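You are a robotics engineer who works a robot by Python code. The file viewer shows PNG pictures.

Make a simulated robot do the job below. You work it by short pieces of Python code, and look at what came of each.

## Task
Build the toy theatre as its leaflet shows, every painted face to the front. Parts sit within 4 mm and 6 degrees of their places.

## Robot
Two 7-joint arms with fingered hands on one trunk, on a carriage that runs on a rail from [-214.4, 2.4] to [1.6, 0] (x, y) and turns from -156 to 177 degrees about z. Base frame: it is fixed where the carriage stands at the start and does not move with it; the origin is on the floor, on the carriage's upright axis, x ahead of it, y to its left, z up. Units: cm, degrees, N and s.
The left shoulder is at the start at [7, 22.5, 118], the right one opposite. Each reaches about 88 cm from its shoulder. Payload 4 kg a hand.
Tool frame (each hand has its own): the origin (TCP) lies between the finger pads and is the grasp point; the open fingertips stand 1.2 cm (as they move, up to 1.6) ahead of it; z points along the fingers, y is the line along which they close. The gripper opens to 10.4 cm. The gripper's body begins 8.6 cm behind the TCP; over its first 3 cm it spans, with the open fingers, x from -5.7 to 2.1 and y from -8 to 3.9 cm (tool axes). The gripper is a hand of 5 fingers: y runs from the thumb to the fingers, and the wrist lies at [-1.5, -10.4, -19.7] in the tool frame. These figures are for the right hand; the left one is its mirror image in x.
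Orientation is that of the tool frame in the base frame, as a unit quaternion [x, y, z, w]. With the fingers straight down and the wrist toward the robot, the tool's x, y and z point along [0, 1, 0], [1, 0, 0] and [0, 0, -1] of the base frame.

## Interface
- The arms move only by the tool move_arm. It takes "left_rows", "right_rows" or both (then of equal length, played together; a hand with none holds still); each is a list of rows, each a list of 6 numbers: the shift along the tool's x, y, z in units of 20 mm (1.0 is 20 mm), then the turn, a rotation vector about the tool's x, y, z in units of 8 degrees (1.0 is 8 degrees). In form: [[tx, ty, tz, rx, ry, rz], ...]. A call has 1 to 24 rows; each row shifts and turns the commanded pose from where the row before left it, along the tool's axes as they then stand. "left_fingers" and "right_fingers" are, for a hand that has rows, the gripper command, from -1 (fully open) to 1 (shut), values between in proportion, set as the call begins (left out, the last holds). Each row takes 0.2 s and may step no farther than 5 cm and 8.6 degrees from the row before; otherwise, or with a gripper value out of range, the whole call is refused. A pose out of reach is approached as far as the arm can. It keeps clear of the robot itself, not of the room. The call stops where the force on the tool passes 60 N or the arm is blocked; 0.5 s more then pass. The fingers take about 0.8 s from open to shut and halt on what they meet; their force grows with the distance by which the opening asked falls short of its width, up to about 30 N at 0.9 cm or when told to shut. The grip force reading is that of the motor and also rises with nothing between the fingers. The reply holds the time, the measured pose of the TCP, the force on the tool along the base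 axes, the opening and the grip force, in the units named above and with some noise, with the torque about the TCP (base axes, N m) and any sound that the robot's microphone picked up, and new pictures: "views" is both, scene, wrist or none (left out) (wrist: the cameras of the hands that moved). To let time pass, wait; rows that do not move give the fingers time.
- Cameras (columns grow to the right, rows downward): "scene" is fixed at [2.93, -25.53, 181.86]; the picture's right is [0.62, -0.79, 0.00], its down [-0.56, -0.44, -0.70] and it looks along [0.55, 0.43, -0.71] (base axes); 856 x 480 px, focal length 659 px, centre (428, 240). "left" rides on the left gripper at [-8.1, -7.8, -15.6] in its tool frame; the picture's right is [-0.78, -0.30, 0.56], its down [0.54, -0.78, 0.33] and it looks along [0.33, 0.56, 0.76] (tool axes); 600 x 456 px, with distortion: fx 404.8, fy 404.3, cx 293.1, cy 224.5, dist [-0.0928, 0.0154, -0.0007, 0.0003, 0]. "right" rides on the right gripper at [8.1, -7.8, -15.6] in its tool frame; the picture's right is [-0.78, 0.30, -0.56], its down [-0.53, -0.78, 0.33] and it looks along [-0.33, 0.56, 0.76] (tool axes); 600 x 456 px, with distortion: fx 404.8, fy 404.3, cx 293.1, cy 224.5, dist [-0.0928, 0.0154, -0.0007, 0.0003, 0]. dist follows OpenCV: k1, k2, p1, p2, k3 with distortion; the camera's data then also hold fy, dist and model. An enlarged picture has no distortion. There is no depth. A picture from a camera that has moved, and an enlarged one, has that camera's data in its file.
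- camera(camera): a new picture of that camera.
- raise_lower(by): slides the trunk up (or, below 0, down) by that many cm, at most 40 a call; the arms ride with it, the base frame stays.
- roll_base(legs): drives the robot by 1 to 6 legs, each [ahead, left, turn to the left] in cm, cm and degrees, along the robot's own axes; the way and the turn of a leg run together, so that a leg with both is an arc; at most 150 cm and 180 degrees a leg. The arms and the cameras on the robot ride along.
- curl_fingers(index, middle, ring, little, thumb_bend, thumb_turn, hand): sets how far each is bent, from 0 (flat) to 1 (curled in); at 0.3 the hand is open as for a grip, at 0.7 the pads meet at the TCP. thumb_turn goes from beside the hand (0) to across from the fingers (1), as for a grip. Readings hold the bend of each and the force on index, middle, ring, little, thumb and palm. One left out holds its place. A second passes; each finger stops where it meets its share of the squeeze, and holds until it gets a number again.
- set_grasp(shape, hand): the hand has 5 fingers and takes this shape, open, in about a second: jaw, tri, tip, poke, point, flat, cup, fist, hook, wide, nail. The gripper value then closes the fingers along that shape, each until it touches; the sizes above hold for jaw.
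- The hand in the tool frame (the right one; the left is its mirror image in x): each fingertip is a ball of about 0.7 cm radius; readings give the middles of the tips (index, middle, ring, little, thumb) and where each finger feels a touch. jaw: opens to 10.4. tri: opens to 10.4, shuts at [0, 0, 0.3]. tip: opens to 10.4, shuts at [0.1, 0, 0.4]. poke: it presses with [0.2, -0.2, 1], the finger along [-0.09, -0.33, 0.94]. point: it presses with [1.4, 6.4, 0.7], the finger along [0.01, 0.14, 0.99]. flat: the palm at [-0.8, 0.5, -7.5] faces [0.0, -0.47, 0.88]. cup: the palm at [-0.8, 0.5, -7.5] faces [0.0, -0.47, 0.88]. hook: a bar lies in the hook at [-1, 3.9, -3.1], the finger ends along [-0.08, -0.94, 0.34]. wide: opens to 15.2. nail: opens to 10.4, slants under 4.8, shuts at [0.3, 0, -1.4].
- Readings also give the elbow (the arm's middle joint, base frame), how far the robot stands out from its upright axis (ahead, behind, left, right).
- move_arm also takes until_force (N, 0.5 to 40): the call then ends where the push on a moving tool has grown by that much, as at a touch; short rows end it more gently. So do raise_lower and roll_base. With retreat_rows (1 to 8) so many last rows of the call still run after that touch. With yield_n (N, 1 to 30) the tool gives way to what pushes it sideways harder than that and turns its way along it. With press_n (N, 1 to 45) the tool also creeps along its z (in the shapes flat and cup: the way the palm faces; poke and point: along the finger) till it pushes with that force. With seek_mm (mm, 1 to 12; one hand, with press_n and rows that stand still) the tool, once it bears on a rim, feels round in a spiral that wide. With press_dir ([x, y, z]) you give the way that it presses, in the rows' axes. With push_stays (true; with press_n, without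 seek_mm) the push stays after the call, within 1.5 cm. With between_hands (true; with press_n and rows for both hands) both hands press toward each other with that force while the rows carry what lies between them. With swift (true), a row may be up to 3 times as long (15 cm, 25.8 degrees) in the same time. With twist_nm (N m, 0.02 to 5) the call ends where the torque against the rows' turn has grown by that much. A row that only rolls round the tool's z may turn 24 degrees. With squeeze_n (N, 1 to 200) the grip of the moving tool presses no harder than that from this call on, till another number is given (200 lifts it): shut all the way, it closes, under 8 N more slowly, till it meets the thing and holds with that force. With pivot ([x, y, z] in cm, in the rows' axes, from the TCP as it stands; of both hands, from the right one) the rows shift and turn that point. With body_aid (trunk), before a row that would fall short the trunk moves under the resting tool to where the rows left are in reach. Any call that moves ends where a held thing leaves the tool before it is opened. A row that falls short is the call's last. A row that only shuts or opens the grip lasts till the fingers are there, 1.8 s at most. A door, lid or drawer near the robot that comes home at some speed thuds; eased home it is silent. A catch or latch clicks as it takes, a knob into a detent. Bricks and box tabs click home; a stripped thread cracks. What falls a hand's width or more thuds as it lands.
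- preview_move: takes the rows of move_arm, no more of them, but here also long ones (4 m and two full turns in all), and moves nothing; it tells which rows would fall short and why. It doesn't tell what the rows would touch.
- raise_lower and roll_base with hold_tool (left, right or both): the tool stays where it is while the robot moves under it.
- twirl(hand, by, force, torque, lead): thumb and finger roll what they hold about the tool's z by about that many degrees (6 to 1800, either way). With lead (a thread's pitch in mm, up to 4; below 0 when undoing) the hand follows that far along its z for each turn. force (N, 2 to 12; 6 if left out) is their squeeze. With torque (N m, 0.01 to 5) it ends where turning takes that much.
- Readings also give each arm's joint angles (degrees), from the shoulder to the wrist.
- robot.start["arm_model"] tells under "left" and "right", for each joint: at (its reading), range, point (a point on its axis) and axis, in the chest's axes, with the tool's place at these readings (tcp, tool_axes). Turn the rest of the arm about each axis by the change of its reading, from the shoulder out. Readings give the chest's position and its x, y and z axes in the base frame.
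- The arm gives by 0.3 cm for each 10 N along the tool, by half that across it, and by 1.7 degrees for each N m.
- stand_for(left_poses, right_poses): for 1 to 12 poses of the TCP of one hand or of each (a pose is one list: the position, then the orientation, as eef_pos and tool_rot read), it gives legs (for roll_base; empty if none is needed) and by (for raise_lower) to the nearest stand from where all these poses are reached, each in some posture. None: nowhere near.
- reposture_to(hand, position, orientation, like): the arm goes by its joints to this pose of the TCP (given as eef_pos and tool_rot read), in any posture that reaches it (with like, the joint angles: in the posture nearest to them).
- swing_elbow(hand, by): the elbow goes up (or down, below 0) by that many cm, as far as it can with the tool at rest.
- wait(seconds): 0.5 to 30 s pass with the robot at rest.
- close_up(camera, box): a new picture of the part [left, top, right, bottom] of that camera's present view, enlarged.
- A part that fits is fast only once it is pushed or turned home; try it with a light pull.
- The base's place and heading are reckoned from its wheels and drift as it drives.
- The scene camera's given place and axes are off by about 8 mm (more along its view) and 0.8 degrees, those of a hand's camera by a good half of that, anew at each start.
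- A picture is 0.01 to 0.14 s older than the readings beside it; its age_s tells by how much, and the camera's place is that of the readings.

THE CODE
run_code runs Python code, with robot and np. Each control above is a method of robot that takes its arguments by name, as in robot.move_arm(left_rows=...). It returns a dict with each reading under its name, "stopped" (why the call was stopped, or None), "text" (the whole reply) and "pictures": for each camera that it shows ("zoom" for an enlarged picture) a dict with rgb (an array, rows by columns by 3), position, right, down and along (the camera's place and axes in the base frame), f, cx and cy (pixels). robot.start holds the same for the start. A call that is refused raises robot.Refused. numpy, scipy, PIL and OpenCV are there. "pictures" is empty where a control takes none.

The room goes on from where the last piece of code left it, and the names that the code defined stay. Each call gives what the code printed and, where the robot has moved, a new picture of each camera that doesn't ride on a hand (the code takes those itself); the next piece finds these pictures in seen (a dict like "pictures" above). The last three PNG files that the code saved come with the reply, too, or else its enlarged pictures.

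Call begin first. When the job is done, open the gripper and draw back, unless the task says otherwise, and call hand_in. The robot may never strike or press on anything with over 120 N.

Request:
begin()

```text
The code runs in /workdir/runs/start0.
clock: 0.0
left_eef_pos: [44.27, 44.05, 103.8]
left_tool_rot: [0.707, 0.707, 0.001, 0.0]
left_contact_force: [0.0, 0.0, 0.1]
left_moment: [0.0, 0.01, -0.02]
left_finger_gap: 10.36
left_finger_force: 0.1
left_shape: jaw
left_bend: [0.3, 0.3, 0.3, 0.3, 0.3, 0.97]
left_finger forces: [0.0, 0.1, 0.1, 0.0, 0.1, 0.1]
left_fingertips: [[-0.62, 5.79, 0.28], [1.13, 5.86, 0.37], [2.83, 6.01, 0.02], [4.27, 5.68, -1.91], [0.06, -5.86, 0.19]]
left_joint angles: [-0.9, 67.0, 28.3, 121.4, 68.6, -89.6, 18.8]
left_elbow: [8.48, 54.03, 105.82]
right_eef_pos: [44.63, -33.22, 110.91]
right_tool_rot: [0.707, 0.707, 0.001, 0.0]
right_contact_force: [-0.6, -0.5, 0.5]
right_moment: [0.0, 0.02, 0.0]
right_finger_gap: 10.37
right_finger_force: 0.1
right_shape: jaw
right_bend: [0.3, 0.3, 0.3, 0.3, 0.3, 0.97]
right_finger forces: [0.0, 0.0, 0.0, 0.0, 0.0, 0.0]
right_fingertips: [[0.61, 5.73, 0.3], [-1.04, 5.86, 0.38], [-2.75, 5.88, -0.03], [-4.31, 5.71, -1.93], [-0.01, -5.87, 0.19]]
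right_joint angles: [68.9, 80.1, -40.4, 128.5, -101.6, 88.9, -135.5]
right_elbow: [14.14, -56.02, 116.76]
trunk travel left (down, up): [-67.5, 26.5]
robot x, y, heading: [0.23, 0.05, -0.2]
stands out: [52.2, 236.5, 61.5, 63.1]
chest position: [-0.0, -0.12, 118.05]
chest axes: [[1.0, 0.0, 0.0], [0.0, 1.0, 0.0], [0.0, 0.0, 1.0]]
at 0 s; pictures: scene
```

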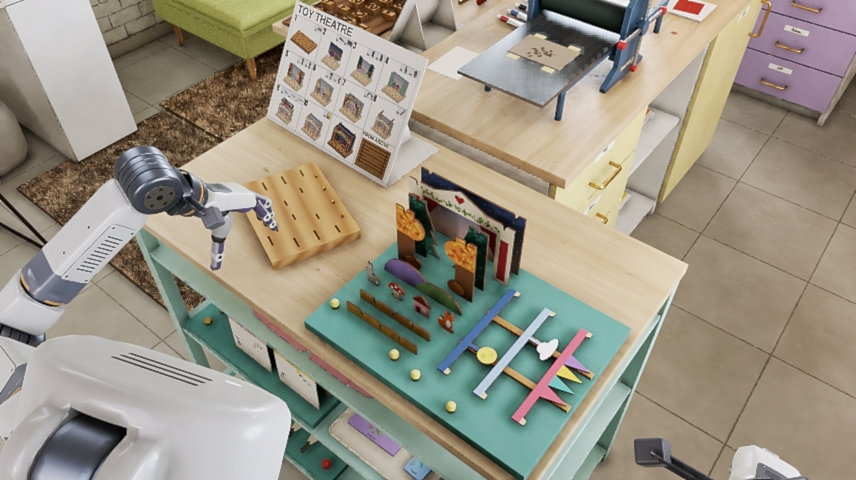

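```python
from PIL import Image
import os
print(os.getcwd())
print(robot.start.keys())
r=robot.close_up(camera='scene', box=[255,0,445,195]); Image.fromarray(r['pictures']['zoom']['rgb']).save('a.png'); print(r['pictures']['zoom']['rgb'].shape, r['text'])
r=robot.close_up(camera='scene', box=[320,150,560,370]); Image.fromarray(r['pictures']['zoom']['rgb']).save('b.png')
r=robot.close_up(camera='scene', box=[410,270,620,440]); Image.fromarray(r['pictures']['zoom']['rgb']).save('c.png')
print(robot.start['arm_model'])
```

```text
/workdir/runs/start0
dict_keys(['stopped', 'text', 'clock', 'left_eef_pos', 'left_tool_rot', 'left_contact_force', 'left_moment', 'left_finger_gap', 'left_finger_force', 'left_shape', 'left_bend', 'left_finger forces', 'left_fingertips', 'left_joint angles', 'left_elbow', 'right_eef_pos', 'right_tool_rot', 'right_contact_force', 'right_moment', 'right_finger_gap', 'right_finger_force', 'right_shape', 'right_bend', 'right_finger forces', 'right_fingertips', 'right_joint angles', 'right_elbow', 'trunk travel left (down, up)', 'robot x, y, heading', 'stands out', 'chest position', 'chest axes', 'pictures', 'arm_model'])
(480, 856, 3) 2.46 times; it has an f, cx and cy of its own
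{'left': {'at': [-0.91, 67.03, 28.29, 121.44, 68.57, -89.57, 18.78], 'range': [[-66.0, 170.0], [-23.0, 147.0], [-147.0, 147.0], [2.0, 144.0], [-164.0, 164.0], [-115.0, 115.0], [-172.0, 172.0]], 'point': [[7.0, 15.5, 0.0], [7.0, 22.5, 0.0], [6.93, 31.89, -3.98], [8.56, 54.17, -12.42], [17.26, 52.64, -6.87], [33.81, 45.62, 5.39], [37.12, 45.62, 1.0]], 'axis': [[0.0, -1.0, 0.0], [0.9999, 0.0, -0.0159], [0.0062, -0.9207, 0.3902], [0.4609, -0.3436, -0.8182], [-0.7604, 0.3224, -0.5638], [-0.2575, -0.9466, -0.194], [-0.6019, 0.0001, 0.7986]], 'slides': [False, False, False, False, False, False, False], 'tcp': [44.26, 44.12, -14.33], 'tool_axes': [[0.0004, 1.0, 0.0003], [1.0, -0.0004, 0.0001], [0.0001, 0.0003, -1.0]]}, 'right': {'at': [68.91, 80.13, -40.4, 128.51, -101.57, 88.94, -135.51], 'range': [[-66.0, 170.0], [-23.0, 147.0], [-147.0, 147.0], [2.0, 144.0], [-164.0, 164.0], [-115.0, 115.0], [-172.0, 172.0]], 'point': [[7.0, -15.5, 0.0], [7.0, -22.5, 0.0], [8.63, -32.55, -0.63], [14.18, -55.78, -1.14], [21.46, -50.01, 3.61], [34.1, -34.77, 12.63], [37.41, -34.76, 8.24]], 'axis': [[0.0, -1.0, 0.0], [-0.3598, 0.0, -0.933], [0.16, -0.9852, -0.0617], [-0.4668, -0.1306, 0.8747], [0.5809, 0.7004, 0.4146], [-0.5596, 0.7136, -0.4215], [0.6018, 0.0001, -0.7987]], 'slides': [False, False, False, False, False, False, False], 'tcp': [44.54, -33.26, -7.09], 'tool_axes': [[0.0002, 1.0, 0.0003], [1.0, -0.0002, -0.0001], [-0.0001, 0.0003, -1.0]]}}
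at 0 s; pictures: a.png, b.png, c.png
```

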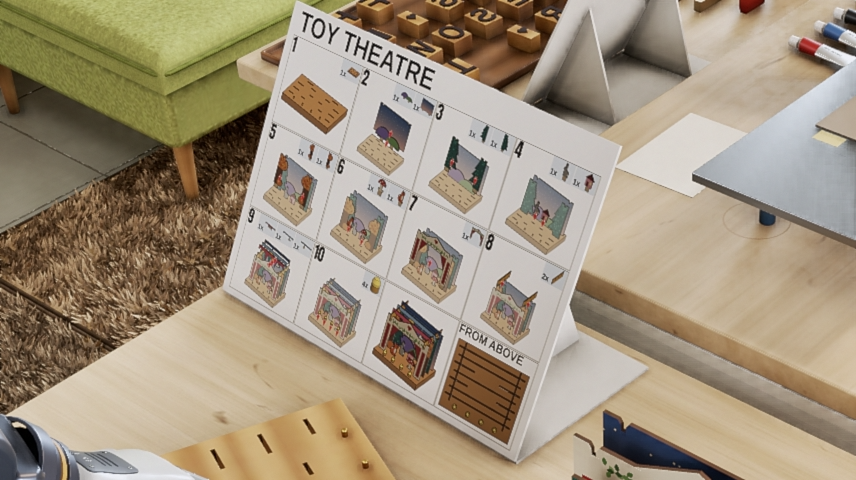

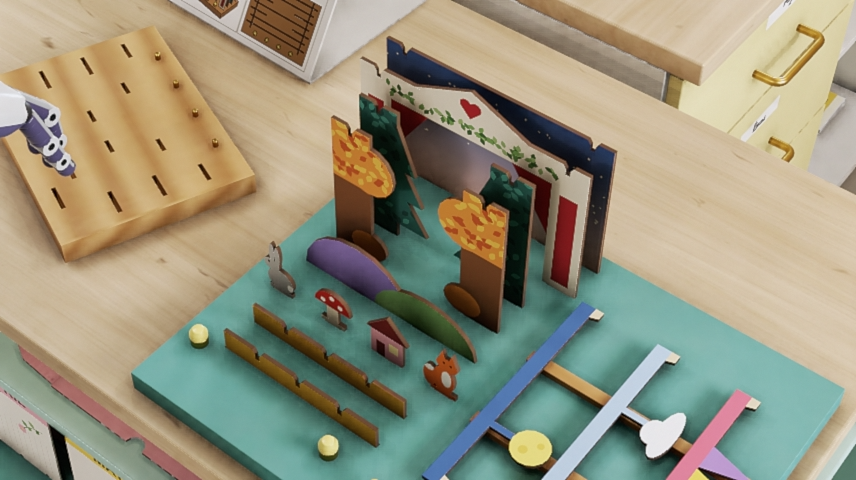

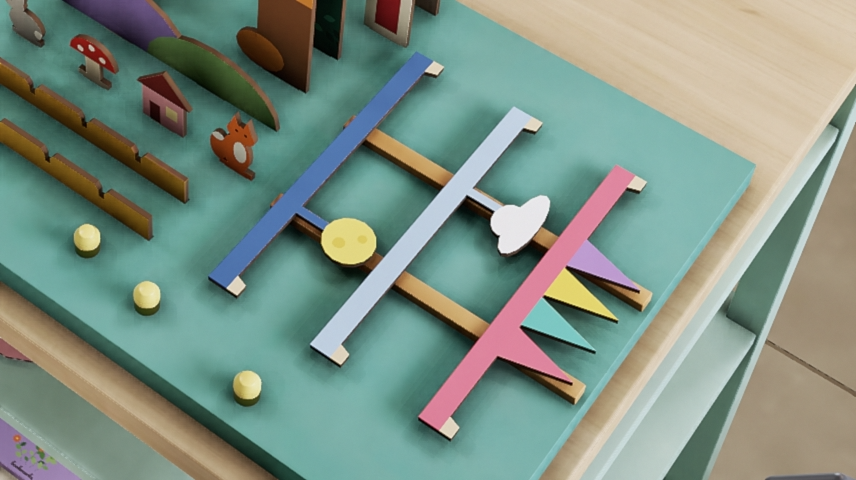

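```python
def cu(cam,box,fn):
    r=robot.close_up(camera=cam, box=box); p=r['pictures']['zoom']; Image.fromarray(p['rgb']).save(fn); return p
cu('scene',[275,15,395,85],'a.png')
cu('scene',[330,45,430,135],'b.png')
cu('scene',[265,80,400,185],'c.png')
```

```text
at 0 s; pictures: a.png, b.png, c.png
```

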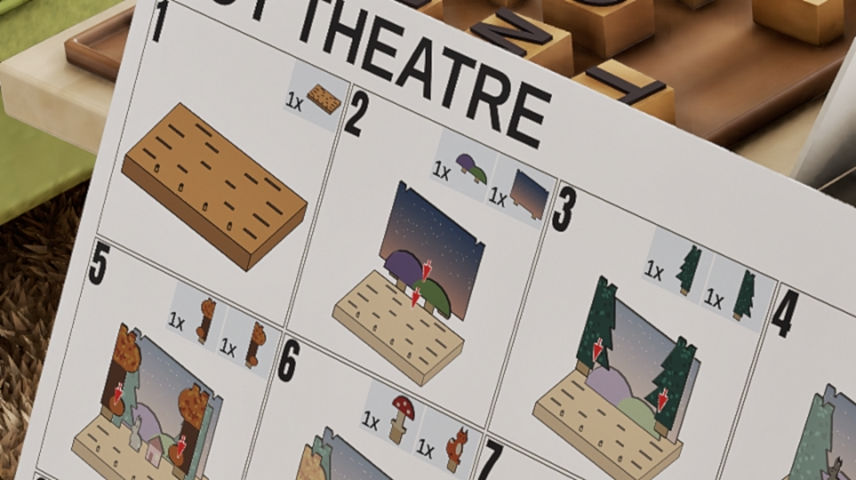

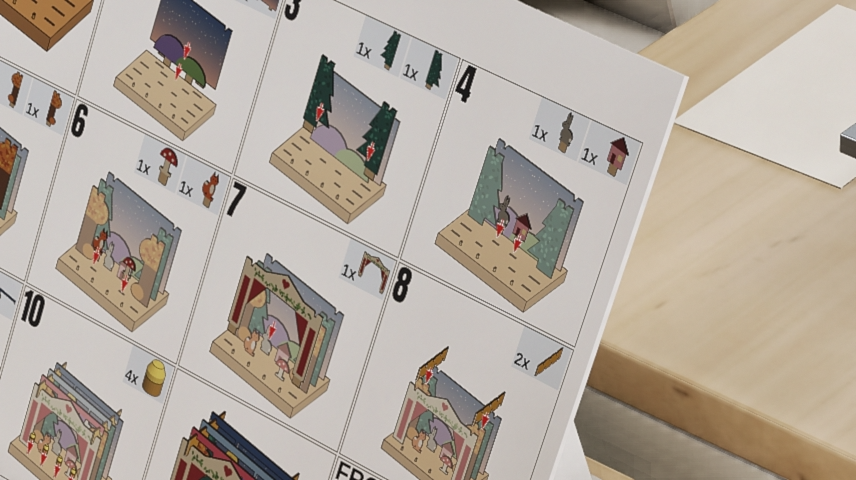

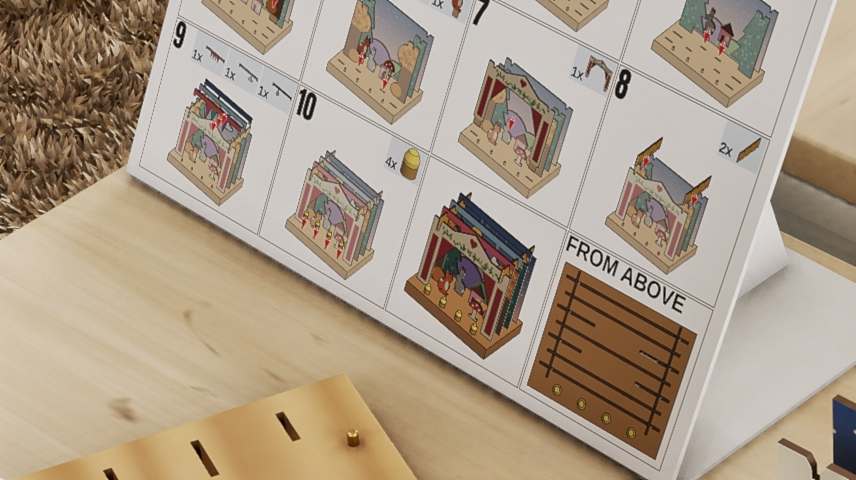

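```python
import cv2, pickle, time
from scipy.spatial.transform import Rotation as Rot
np.set_printoptions(precision=2, suppress=True, linewidth=150)
PICS={}
def snap(cam,name,save=None):
    r=robot.camera(camera=cam); p=r['pictures'][cam]; PICS[name]=p
    Image.fromarray(p['rgb']).save(save or name+'.png'); return p
p=snap('left','l0'); print({k:v for k,v in p.items() if k!='rgb'})
p=snap('right','r0'); print({k:v for k,v in p.items() if k!='rgb'})
p=snap('scene','s0'); print({k:v for k,v in p.items() if k!='rgb'})
```

```text
{'position': array([ 36.59,  36.06, 119.34]), 'right': array([-0.3 , -0.78, -0.56]), 'down': array([-0.78,  0.54, -0.33]), 'along': array([ 0.56,  0.33, -0.76]), 'f': 404.8, 'cx': 293.1, 'cy': 224.5, 'fy': 404.3, 'dist': array([-0.09,  0.02, -0.  ,  0.  ,  0.  ]), 'model': 'radial', 'age_s': 0.038}
{'position': array([ 36.82, -25.05, 126.53]), 'right': array([ 0.3 , -0.78,  0.56]), 'down': array([-0.78, -0.53, -0.33]), 'along': array([ 0.55, -0.33, -0.76]), 'f': 404.8, 'cx': 293.1, 'cy': 224.5, 'fy': 404.3, 'dist': array([-0.09,  0.02, -0.  ,  0.  ,  0.  ]), 'model': 'radial', 'age_s': 0.041}
{'position': array([  2.93, -25.53, 181.86]), 'right': array([ 0.62, -0.79,  0.  ]), 'down': array([-0.56, -0.44, -0.7 ]), 'along': array([ 0.55,  0.43, -0.71]), 'f': 659.4, 'cx': 428.0, 'cy': 240.0, 'age_s': 0.058}
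at 0 s; pictures: l0.png, r0.png, s0.png
```

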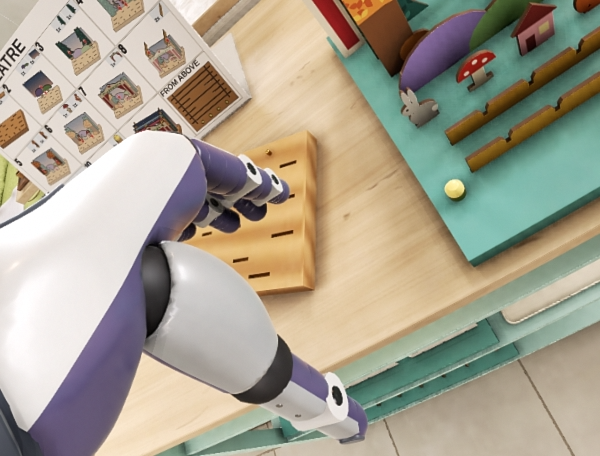

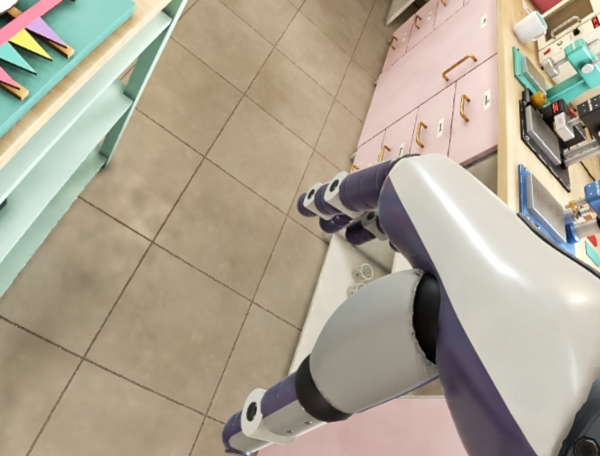

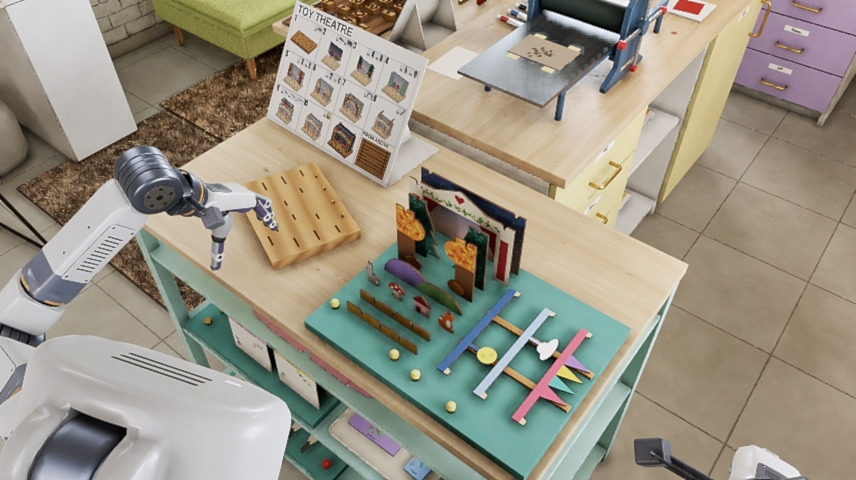

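```python
def ray(p,u,v):
    fx=p['f']; fy=p.get('fy',fx)
    x=(u-p['cx'])/fx; y=(v-p['cy'])/fy
    if 'dist' in p and p['dist'] is not None:
        K=np.array([[fx,0,p['cx']],[0,fy,p['cy']],[0,0,1.]])
        x,y=cv2.undistortPoints(np.array([[[u,v]]],float),K,np.array(p['dist'],float))[0,0]
    d=np.array(p['along'])+x*np.array(p['right'])+y*np.array(p['down'])
    return np.array(p['position'],float), d/np.linalg.norm(d)
def onz(p,u,v,z):
    o,d=ray(p,u,v); return o+d*(z-o[2])/d[2]
def onplane(p,u,v,p0,n):
    o,d=ray(p,u,v); n=np.array(n,float); return o+d*((np.array(p0)-o)@n)/(d@n)
def tri(obs):
    A=np.zeros((3,3));b=np.zeros(3);rs=[]
    for p,u,v in obs:
        o,d=ray(p,u,v);M=np.eye(3)-np.outer(d,d);A+=M;b+=M@o;rs.append((o,M))
    X=np.linalg.solve(A,b); return X,[round(float(np.linalg.norm(M@(X-o))),2) for o,M in rs]
def proj(p,X):
    X=np.atleast_2d(np.array(X,float))-np.array(p['position'])
    Rm=np.array([p['right'],p['down'],p['along']]); c=X@Rm.T
    x=c[:,0]/c[:,2];y=c[:,1]/c[:,2]
    if 'dist' in p and p['dist'] is not None:
        k1,k2,p1,p2,k3=p['dist'];r2=x*x+y*y;k=1+k1*r2+k2*r2*r2+k3*r2**3
        x,y=x*k+2*p1*x*y+p2*(r2+2*x*x), y*k+p1*(r2+2*y*y)+2*p2*x*y
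    return np.stack([p['cx']+p['f']*x,p['cy']+p.get('fy',p['f'])*y],1)
s=PICS['s0'];l=PICS['l0']
print(repr(s['right']*1000),s['along']*1000)
print('lamp',tri([(s,335,303),(l,455,189)]))
print('traycorner',tri([(s,305,322),(l,472,262)]))
print('basecorner near',tri([(s,273,264),(l,312,288)]))
print('basecorner far',tri([(s,361,231),(l,309,130)]))
for z in [82,84]:
  print(z)
  for n,(u,v) in dict(bNL=(246,184),bFL=(314,162),bFR=(361,231),bNR=(273,264),trayNL=(305,322),trayNR=(523,478),trayFR=(630,327),tableFR=(687,265),tableFL=(266,118),tableNL=(143,226),leafL=(267,118),leafR=(386,187)).items(): print(n,onz(s,u,v,z))
```

```text
array([ 615.2, -788.4,    0. ]) [ 552.3  431.  -713.6]
lamp (array([53.1 , 35.12, 87.36]), [0.28, 0.28])
traycorner (array([47.42, 37.27, 85.8 ]), [0.36, 0.36])
basecorner near (array([51.59, 49.8 , 89.15]), [0.08, 0.08])
basecorner far (array([70.06, 44.25, 86.85]), [0.0, 0.0])
82
bNL [68.62 79.18 82.  ]
bFL [84.07 72.51 82.  ]
bFR [73.49 47.81 82.  ]
bNR [55.25 55.58 82.  ]
trayNL [48.77 39.75 82.  ]
trayNR [48.17 -9.11 82.  ]
trayFR [85.51 -9.23 82.  ]
tableFR [107.17 -11.41  82.  ]
tableFL [89.33 95.18 82.  ]
tableNL [45.57 86.1  82.  ]
leafL [89.49 94.98 82.  ]
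leafR [87.76 52.94 82.  ]
84
bNL [67.3  77.09 84.  ]
bFL [82.45 70.55 84.  ]
bFR [72.08 46.35 84.  ]
bNR [54.2  53.96 84.  ]
trayNL [47.85 38.45 84.  ]
trayNR [47.27 -9.43 84.  ]
trayFR [83.85 -9.56 84.  ]
tableFR [105.08 -11.69  84.  ]
tableFL [87.6  92.76 84.  ]
tableNL [44.72 83.86 84.  ]
leafL [87.75 92.56 84.  ]
leafR [86.06 51.37 84.  ]
at 0 s; pictures: none, as the robot has not moved
```

```python
cu('scene',[235,155,375,275],'a.png')
cu('scene',[340,250,470,360],'b.png')
cu('scene',[385,160,535,310],'c.png')
```

```text
at 0 s; pictures: a.png, b.png, c.png
```

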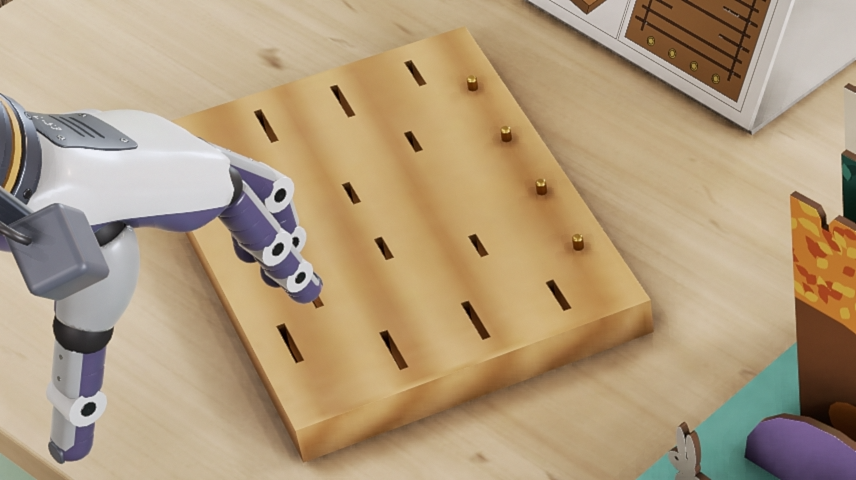

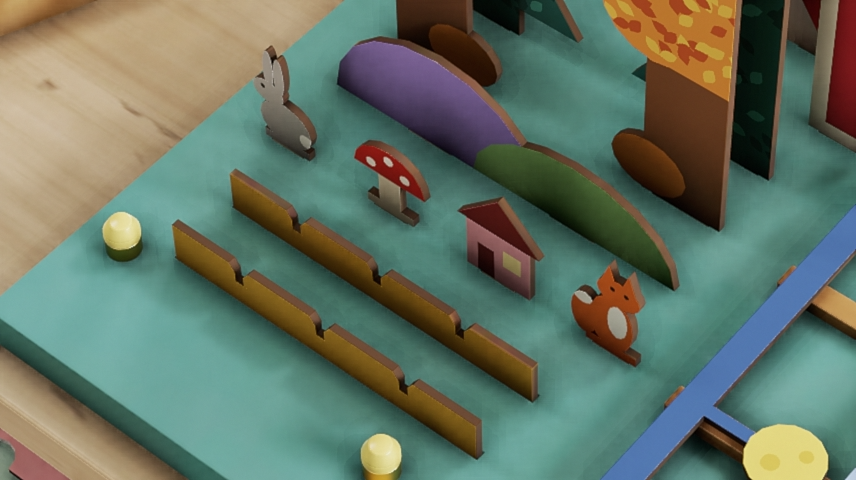

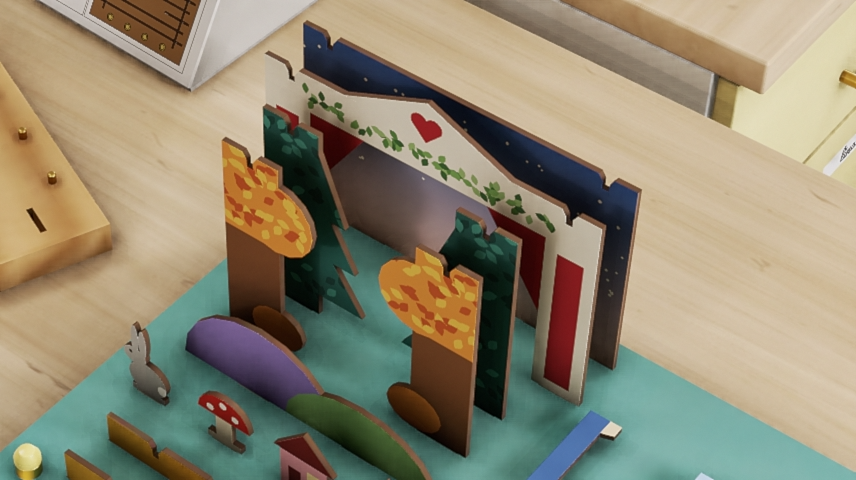

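```python
LAST={'r':robot.start}
def upd(r):
    LAST['r']=r; return r
def pose(h,r=None):
    r=r or LAST['r']; return np.array(r[h+'_eef_pos'],float), Rot.from_quat(r[h+'_tool_rot'])
R0=Rot.from_matrix(np.array([[0,1,0],[1,0,0],[0,0,-1.]]).T)
def Rz(a): return Rot.from_euler('z',a,degrees=True)
def Ry(a): return Rot.from_euler('y',a,degrees=True)
def Rx(a): return Rot.from_euler('x',a,degrees=True)
def mkrows(p0,Ra,p1,Rb,step=3.0,astep=6.0,nmin=1):
    p0=np.array(p0,float);p1=np.array(p1,float)
    rv=(Ra.inv()*Rb).as_rotvec()
    n=max(nmin,int(np.ceil(np.linalg.norm(p1-p0)/step)),int(np.ceil(np.degrees(np.linalg.norm(rv))/astep)))
    rows=[]
    for i in range(n):
        Ri=Ra*Rot.from_rotvec(rv*i/n)
        rows.append(list(Ri.inv().apply((p1-p0)/n)/2.0)+list(np.degrees(rv/n)/8.0))
    return [[float(x) for x in r] for r in rows]
def st(h,r=None):
    r=r or LAST['r']; p,R=pose(h,r)
    e=(R*R0.inv()).as_euler('ZYX',degrees=True)
    return f"{h} p={p} ypr={e} F={np.array(r[h+'_contact_force'])} gap={r[h+'_finger_gap']} gf={r[h+'_finger_force']} J={np.round(r[h+'_joint angles']).astype(int).tolist()} stop={r['stopped']}"
rs=[robot.wait(seconds=0.5) for i in range(5)]
for r in rs: print(r['left_eef_pos'],r['left_tool_rot'],r['left_contact_force'],r['left_finger_gap'])
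upd(rs[-1]); print(rs[-1]['text'])
r=robot.camera(camera='left'); print(r.keys()); print(r['text'])
p,R=pose('left')
print(robot.preview_move(left_rows=mkrows(p,R,[50,62,112],R0))['text'])
```

```text
[44.27, 44.06, 103.8] [0.707, 0.707, 0.001, 0.0] [0.0, -0.1, -0.2] 10.36
[44.27, 44.05, 103.8] [0.707, 0.707, 0.001, 0.0] [-0.2, 0.2, 0.3] 10.36
[44.27, 44.05, 103.8] [0.707, 0.707, 0.001, 0.0] [0.7, 0.0, -0.5] 10.36
[44.27, 44.05, 103.8] [0.707, 0.707, 0.001, 0.0] [0.2, -0.1, 0.2] 10.36
[44.27, 44.05, 103.8] [0.707, 0.707, 0.001, 0.0] [-0.1, 0.6, -0.4] 10.36
clock: 2.5
left_eef_pos: [44.27, 44.05, 103.8]
left_tool_rot: [0.707, 0.707, 0.001, 0.0]
left_contact_force: [-0.1, 0.6, -0.4]
left_mean force: [0.1, -0.13, -0.4]
left_moment: [0.0, 0.02, 0.0]
left_finger_gap: 10.36
left_finger_force: 0.1
left_shape: jaw
left_bend: [0.3, 0.3, 0.3, 0.3, 0.3, 0.97]
left_finger forces: [0.0, 0.1, 0.1, 0.1, 0.0, 0.0]
left_fingertips: [[-0.62, 5.79, 0.28], [1.13, 5.86, 0.37], [2.83, 6.01, 0.02], [4.27, 5.68, -1.91], [0.06, -5.86, 0.19]]
left_joint angles: [-0.9, 67.0, 28.3, 121.4, 68.6, -89.6, 18.8]
left_elbow: [8.48, 54.03, 105.82]
right_eef_pos: [44.63, -33.22, 110.91]
right_tool_rot: [0.707, 0.707, 0.001, 0.0]
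right_contact_force: [0.5, 0.1, -0.5]
right_mean force: [-0.29, 0.38, -0.32]
right_moment: [0.01, -0.01, 0.01]
right_finger_gap: 10.37
right_finger_force: 0.1
right_shape: jaw
right_bend: [0.3, 0.3, 0.3, 0.3, 0.3, 0.97]
right_finger forces: [0.0, 0.0, 0.0, 0.1, 0.1, 0.0]
right_fingertips: [[0.61, 5.73, 0.3], [-1.04, 5.86, 0.38], [-2.75, 5.88, -0.03], [-4.31, 5.71, -1.93], [-0.01, -5.87, 0.19]]
right_joint angles: [68.9, 80.1, -40.4, 128.5, -101.6, 88.9, -135.5]
right_elbow: [14.14, -56.02, 116.76]
trunk travel left (down, up): [-67.5, 26.5]
robot x, y, heading: [0.23, 0.05, -0.2]
stands out: [52.2, 236.5, 61.5, 63.1]
chest position: [-0.0, -0.12, 118.05]
chest axes: [[1.0, 0.0, 0.0], [0.0, 1.0, 0.0], [0.0, 0.0, 1.0]]
dict_keys(['stopped', 'text', 'taken', 'pictures'])
taken
every row is in reach
left fingertips at the last pose, as now bent (base frame): [[55.8, 61.5, 111.5], [55.9, 63.2, 111.4], [56.0, 64.9, 111.8], [55.7, 66.4, 113.7], [44.1, 62.1, 111.7]]
at 3 s; pictures: scene
```

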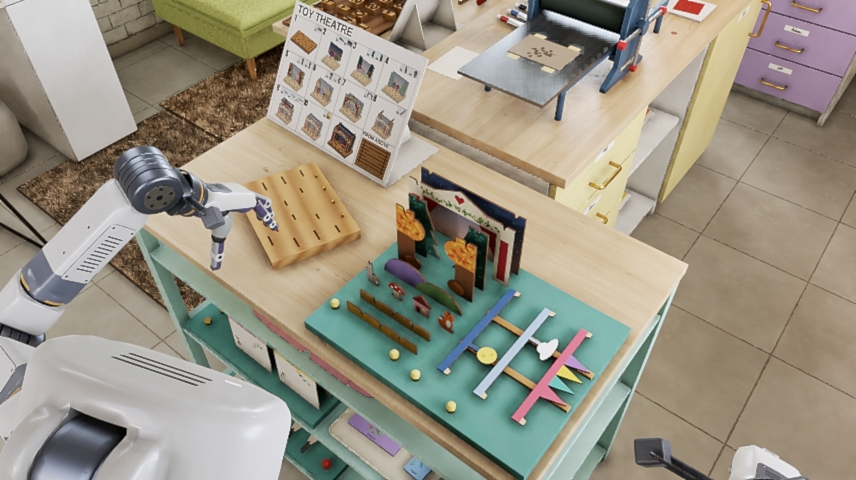

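```python
def mv(h,rows,**kw):
    kw2={h+'_rows':rows}
    if 'fingers' in kw: kw2[h+'_fingers']=kw.pop('fingers')
    kw2.update(kw)
    return upd(robot.move_arm(**kw2))
def go(h,p1,R1=None,step=3.0,astep=6.0,fix=True,tol=0.04,verbose=True,**kw):
    p0,Ra=pose(h)
    if R1 is None: R1=Ra
    rows=mkrows(p0,Ra,p1,R1,step,astep)
    for i in range(0,len(rows),24):
        r=mv(h,rows[i:i+24],**kw)
        if r['stopped']:
            print('STOPPED',r['stopped']); print(st(h)); return r
    if fix:
        for k in range(2):
            p,R=pose(h); e=np.linalg.norm(p-np.array(p1)); a=np.degrees((R.inv()*R1).magnitude())
            if e>1.0 or a>3: print('SHORT',e,a, r['text'][-300:]); break
            if e<tol and a<0.2: break
            kw.pop('fingers',None)
            r=mv(h,mkrows(p,R,p1,R1),**kw)
    if verbose: print(st(h))
    return r
def snap(cam,name,save=True):
    r=robot.camera(camera=cam); p=r['pictures'][cam]
    if cam!='scene': p['tcp'],p['R']=pose(cam)
    p['cam']=cam
    PICS[name]=p
    if save: Image.fromarray(p['rgb']).save(name+'.png')
    return p
def cu(cam,box,name,save=True):
    r=robot.close_up(camera=cam, box=[float(b) for b in box]); p=r['pictures']['zoom']
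    name=name.replace('.png','')
    if cam!='scene': p['tcp'],p['R']=pose(cam)
    p['cam']=cam; PICS[name]=p
    if save: Image.fromarray(p['rgb']).save(name+'.png')
    return p
go('left',[44,44,112],R0)
go('left',[52,70,112],R0)
snap('left','l1')
```

```text
left p=[ 43.9   44.04 111.96] ypr=[-0.    0.32 -0.32] F=[ 0.9  1.3 -0.1] gap=10.36 gf=0.0 J=[9, 80, 25, 117, 81, -91, 23] stop=None
left p=[ 52.03  69.87 111.91] ypr=[-0.16  0.32  0.16] F=[-0.8  0.  -0.2] gap=10.37 gf=0.1 J=[-30, 110, 24, 50, 127, -64, -33] stop=None
at 9 s; pictures: scene, l1.png
```

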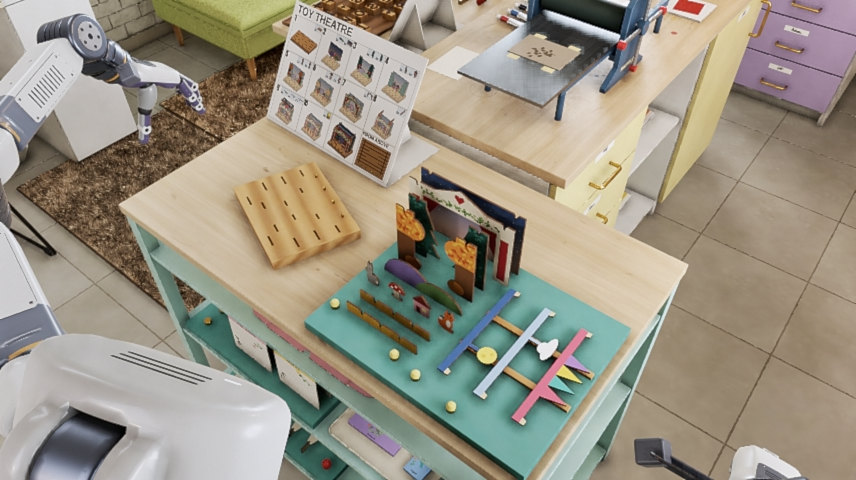

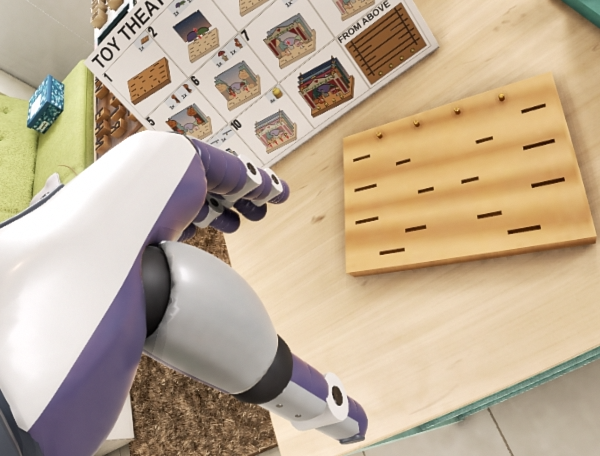

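```python
go('left',[57,76,112],Rz(8)*Ry(-22)*R0)
snap('left','l2')
```

```text
left p=[ 57.    75.95 111.87] ypr=[  7.9  -22.33   0.18] F=[-0.6  0.7 -0.4] gap=10.37 gf=0.0 J=[-41, 105, 35, 46, 139, -42, -43] stop=None
at 11 s; pictures: scene, l2.png
```

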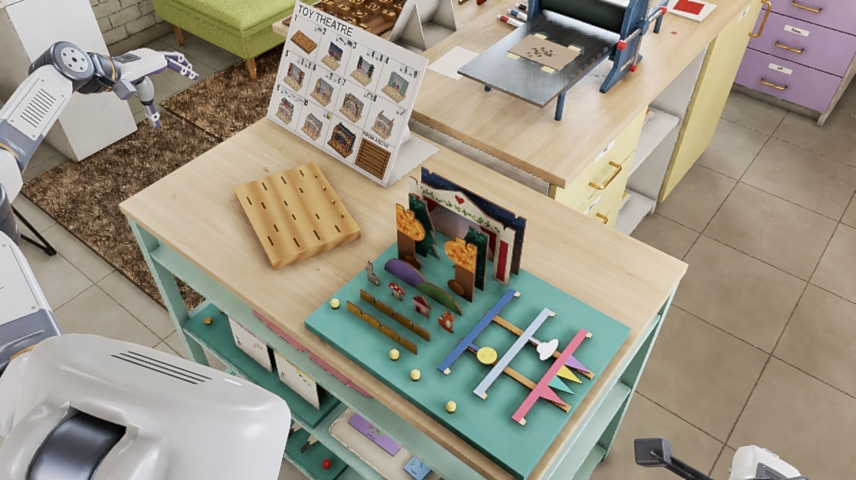

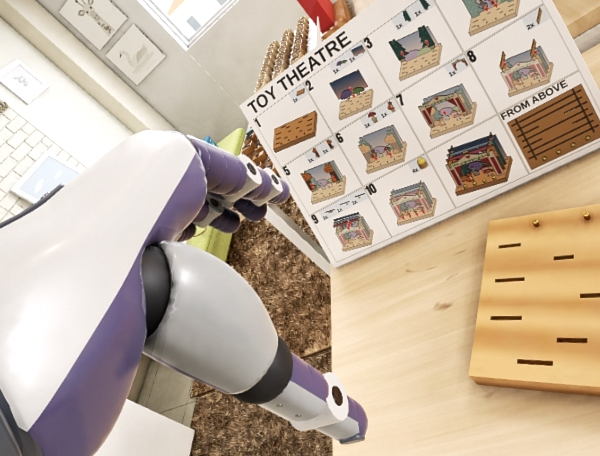

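```python
def rotsave(name,ang,out=None,scale=1.6):
    im=Image.fromarray(PICS[name]['rgb']); im=im.resize((int(im.width*scale),int(im.height*scale)),Image.LANCZOS).rotate(ang,Image.BICUBIC); im.save((out or name)+'.png')
cu('left',[298,183,398,259],'p9',False); rotsave('p9',-22)
cu('left',[428,122,528,198],'pfin',False); rotsave('pfin',-22)
cu('left',[490,80,600,172],'ptop',False); rotsave('ptop',-22)
```

```text
at 11 s; pictures: p9.png, pfin.png, ptop.png
```

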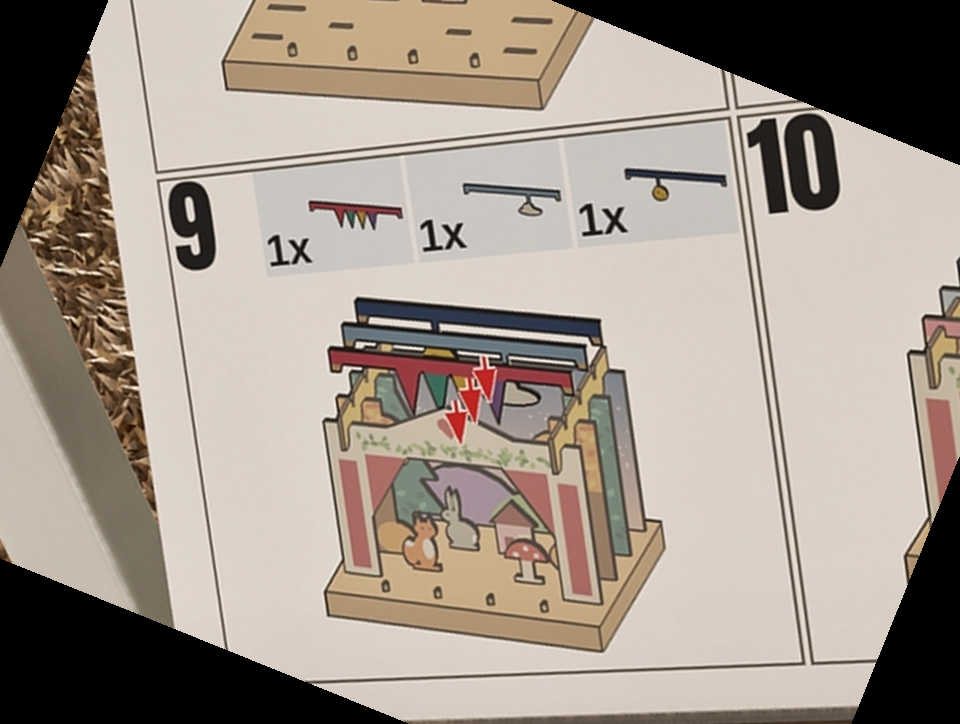

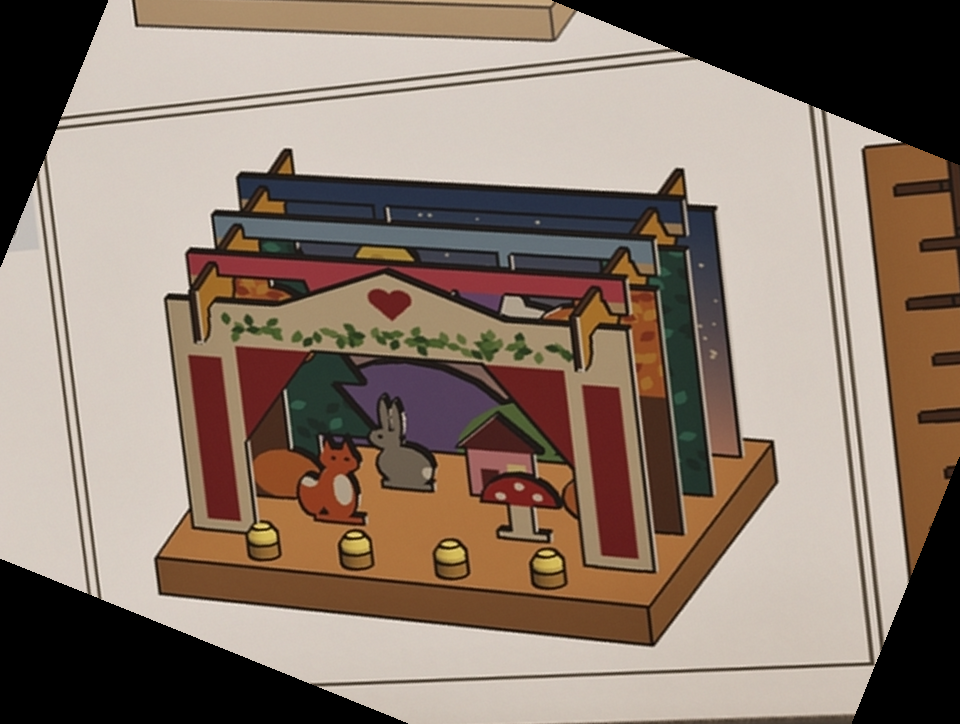

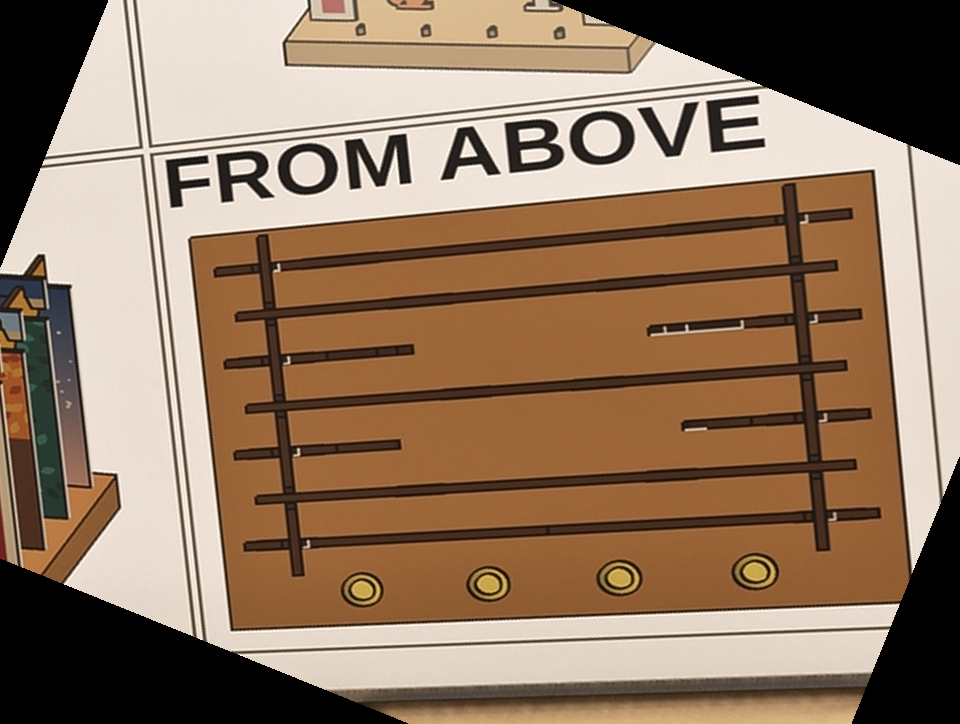

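```python
cu('left',[478,5,578,100],'p8',False); rotsave('p8',-22)
cu('left',[315,30,455,130],'p23',False); rotsave('p23',-22)
cu('left',[290,105,430,215],'p56',False); rotsave('p56',-22)
```

```text
at 11 s; pictures: p8.png, p23.png, p56.png
```

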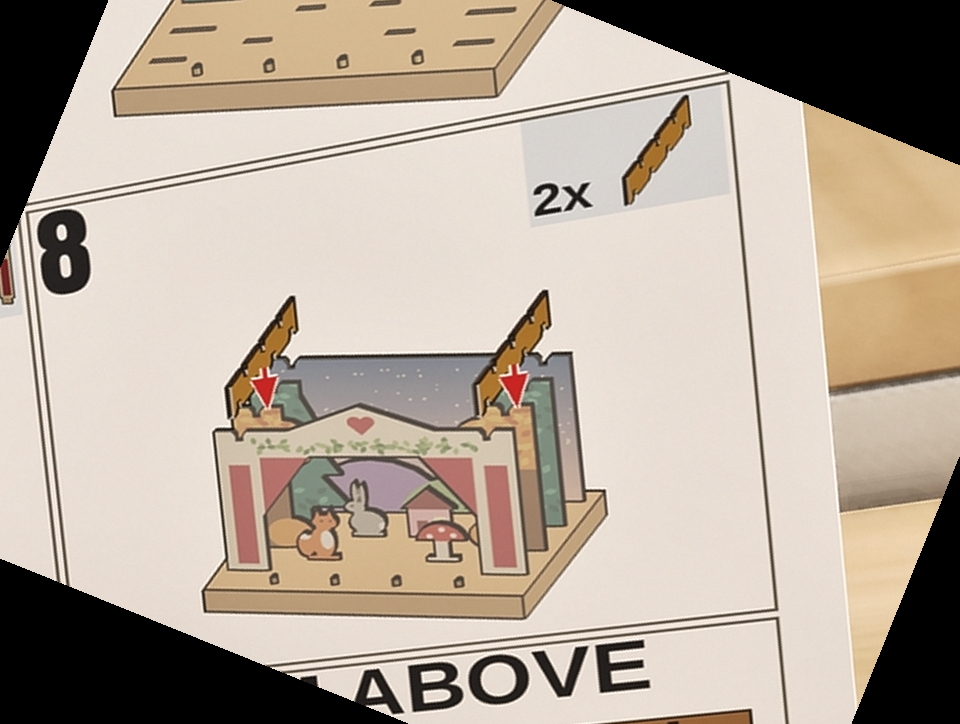

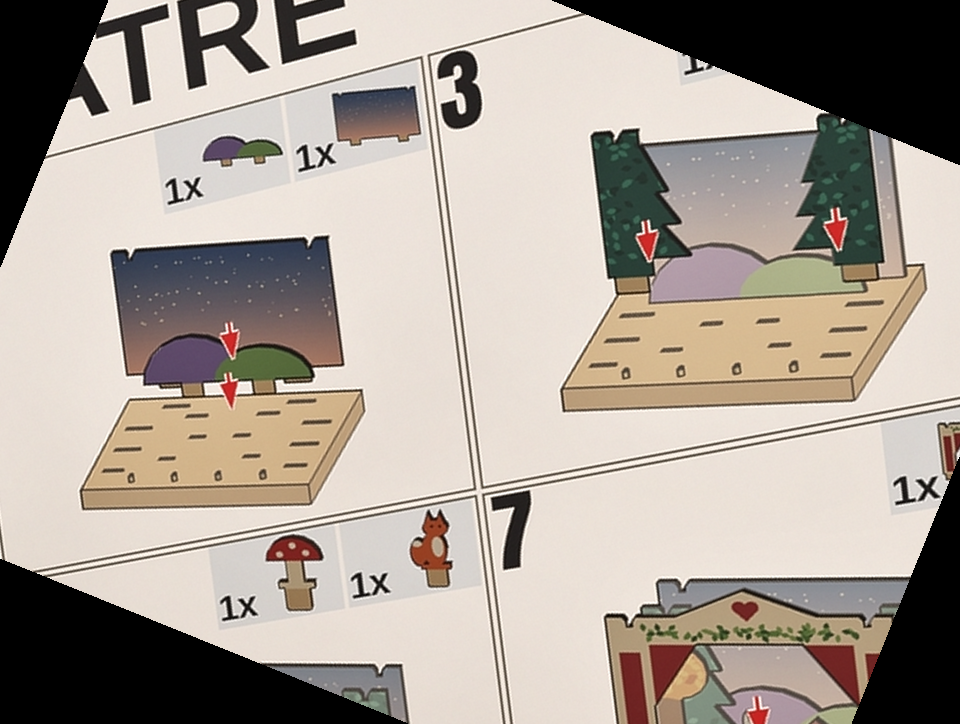

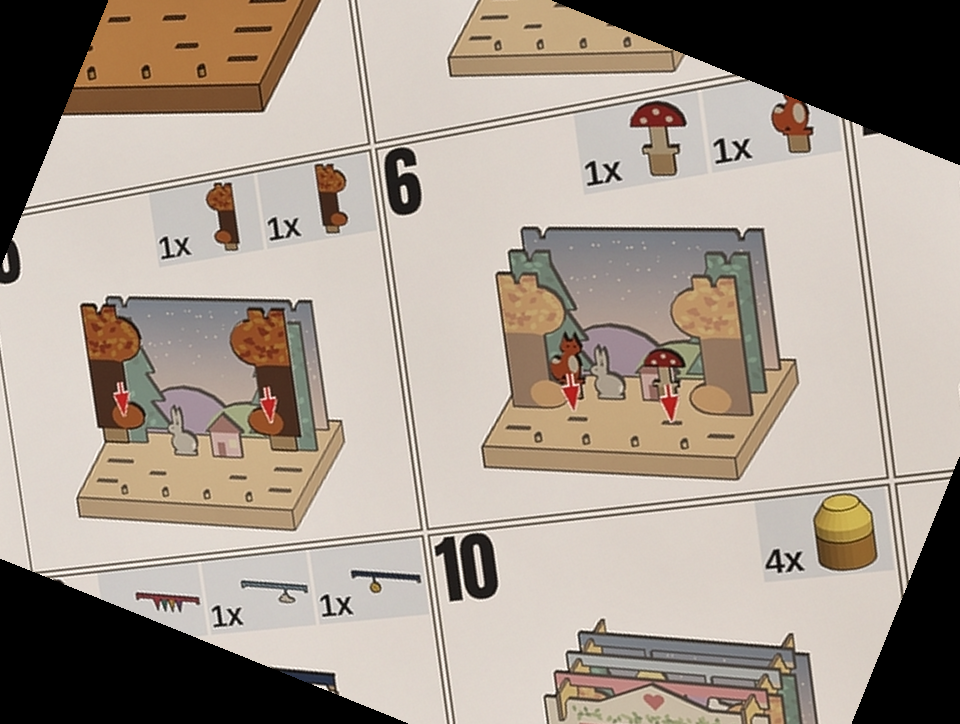

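```python
print({k:v for k,v in PICS['p8'].items() if k!='rgb'}); print({k:v for k,v in PICS['l2'].items() if k!='rgb'})
views=[([52,66,108],Rz(25)*R0),([54,62,110],Rz(50)*Ry(5)*R0),([50,58,112],Rz(20)*Ry(-15)*Rx(12)*R0),([54,72,106],Rz(-25)*Ry(-8)*R0),
([52,66,112],Rz(-50)*Rx(-10)*R0),([52,52,112],Rz(-20)*Ry(-15)*R0),([56,45,114],Rz(10)*Ry(8)*Rx(-15)*R0),([50,36,114],Rz(-10)*Ry(-10)*R0),([54,26,114],Rz(-35)*R0),([52,24,114],Rz(15)*Ry(-12)*Rx(10)*R0)]
for i,(p,R) in enumerate(views):
    go('left',p,R,fix=False); upd(robot.wait(seconds=0.6)); snap('left',f'cl{i}',False)
def sheet(names,fn,cols=3,scale=0.7):
    ims=[PICS[n]['rgb'] if isinstance(n,str) else n for n in names]
    h=max(i.shape[0] for i in ims);w=max(i.shape[1] for i in ims)
    rows=(len(ims)+cols-1)//cols
    S=np.zeros((rows*h,cols*w,3),np.uint8)
    for k,i in enumerate(ims): S[(k//cols)*h:(k//cols)*h+i.shape[0],(k%cols)*w:(k%cols)*w+i.shape[1]]=i
    if scale!=1: S=cv2.resize(S,None,fx=scale,fy=scale,interpolation=cv2.INTER_AREA)
    Image.fromarray(S).save(fn)
sheet([f'cl{i}' for i in range(10)],'a.png',4,0.65)
```

```text
{'position': array([ 45.2 ,  66.06, 123.57]), 'right': array([ 0.05, -0.78, -0.63]), 'down': array([-0.66,  0.45, -0.6 ]), 'along': array([ 0.75,  0.44, -0.49]), 'f': 1696.2, 'cx': -740.4, 'cy': 989.7, 'age_s': 0.027, 'tcp': array([ 57.  ,  75.95, 111.87]), 'R': Rotation.from_matrix(array([[-0.14,  0.92,  0.38],
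                            [ 0.99,  0.13,  0.06],
                            [ 0.  ,  0.38, -0.93]])), 'cam': 'left'}
{'position': array([ 45.2 ,  66.06, 123.57]), 'right': array([ 0.05, -0.78, -0.63]), 'down': array([-0.66,  0.45, -0.6 ]), 'along': array([ 0.75,  0.44, -0.49]), 'f': 404.8, 'cx': 293.1, 'cy': 224.5, 'fy': 404.3, 'dist': array([-0.09,  0.02, -0.  ,  0.  ,  0.  ]), 'model': 'radial', 'age_s': 0.027, 'tcp': array([ 57.  ,  75.95, 111.87]), 'R': Rotation.from_matrix(array([[-0.14,  0.92,  0.38],
                            [ 0.99,  0.13,  0.06],
                            [ 0.  ,  0.38, -0.93]])), 'cam': 'left'}
left p=[ 52.    65.87 108.05] ypr=[24.91 -0.1   0.06] F=[ 0.1 -0.6 -0.6] gap=10.37 gf=0.1 J=[-10, 108, 4, 77, 98, -52, 17] stop=None
left p=[ 54.06  62.11 110.02] ypr=[50.19  5.22 -0.06] F=[-0.2 -0.2 -0.1] gap=10.37 gf=0.1 J=[-23, 123, 7, 77, 100, -59, 52] stop=None
left p=[ 50.03  57.98 112.01] ypr=[ 19.88 -15.13  12.06] F=[ 0.   0.  -0.6] gap=10.37 gf=0.1 J=[12, 120, -19, 108, 68, -42, 51] stop=None
left p=[ 53.7   71.23 106.29] ypr=[-23.26  -8.11   0.43] F=[-0.1  0.6 -0.5] gap=10.37 gf=0.1 J=[-67, 117, 39, 18, 165, -78, -77] stop=None
left p=[ 53.43  70.68 106.83] ypr=[-25.15  -6.93   0.22] F=[ 0.3 -0.6 -0.1] gap=10.37 gf=0.1 J=[-66, 117, 39, 18, 164, -80, -78] stop=None
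left p=[ 51.87  52.02 112.12] ypr=[-19.81 -15.08   0.08] F=[-0.7 -0.2 -0.2] gap=10.37 gf=0.1 J=[-14, 86, 36, 92, 104, -63, -21] stop=None
left p=[ 56.13  44.97 113.72] ypr=[ 10.21   7.82 -14.92] F=[-0.9  0.6  0. ] gap=10.37 gf=0.0 J=[-26, 115, 31, 85, 115, -61, 24] stop=None
left p=[ 49.94  35.88 114.2 ] ypr=[-10.2   -9.85   0.15] F=[-0.1 -0.4 -0.7] gap=10.37 gf=0.0 J=[-7, 101, 26, 119, 89, -58, 28] stop=None
left p=[ 53.98  26.24 114.02] ypr=[-34.87  -0.15  -0.21] F=[-1.5  0.9  0. ] gap=10.37 gf=0.0 J=[-31, 124, 40, 104, 120, -50, -2] stop=None
left p=[ 52.04  23.78 113.98] ypr=[ 15.08 -11.9   10.44] F=[ 0.4 -1.8  0.2] gap=10.37 gf=0.1 J=[-29, 140, 44, 124, 75, -73, 89] stop=None
at 34 s; pictures: scene, a.png
```

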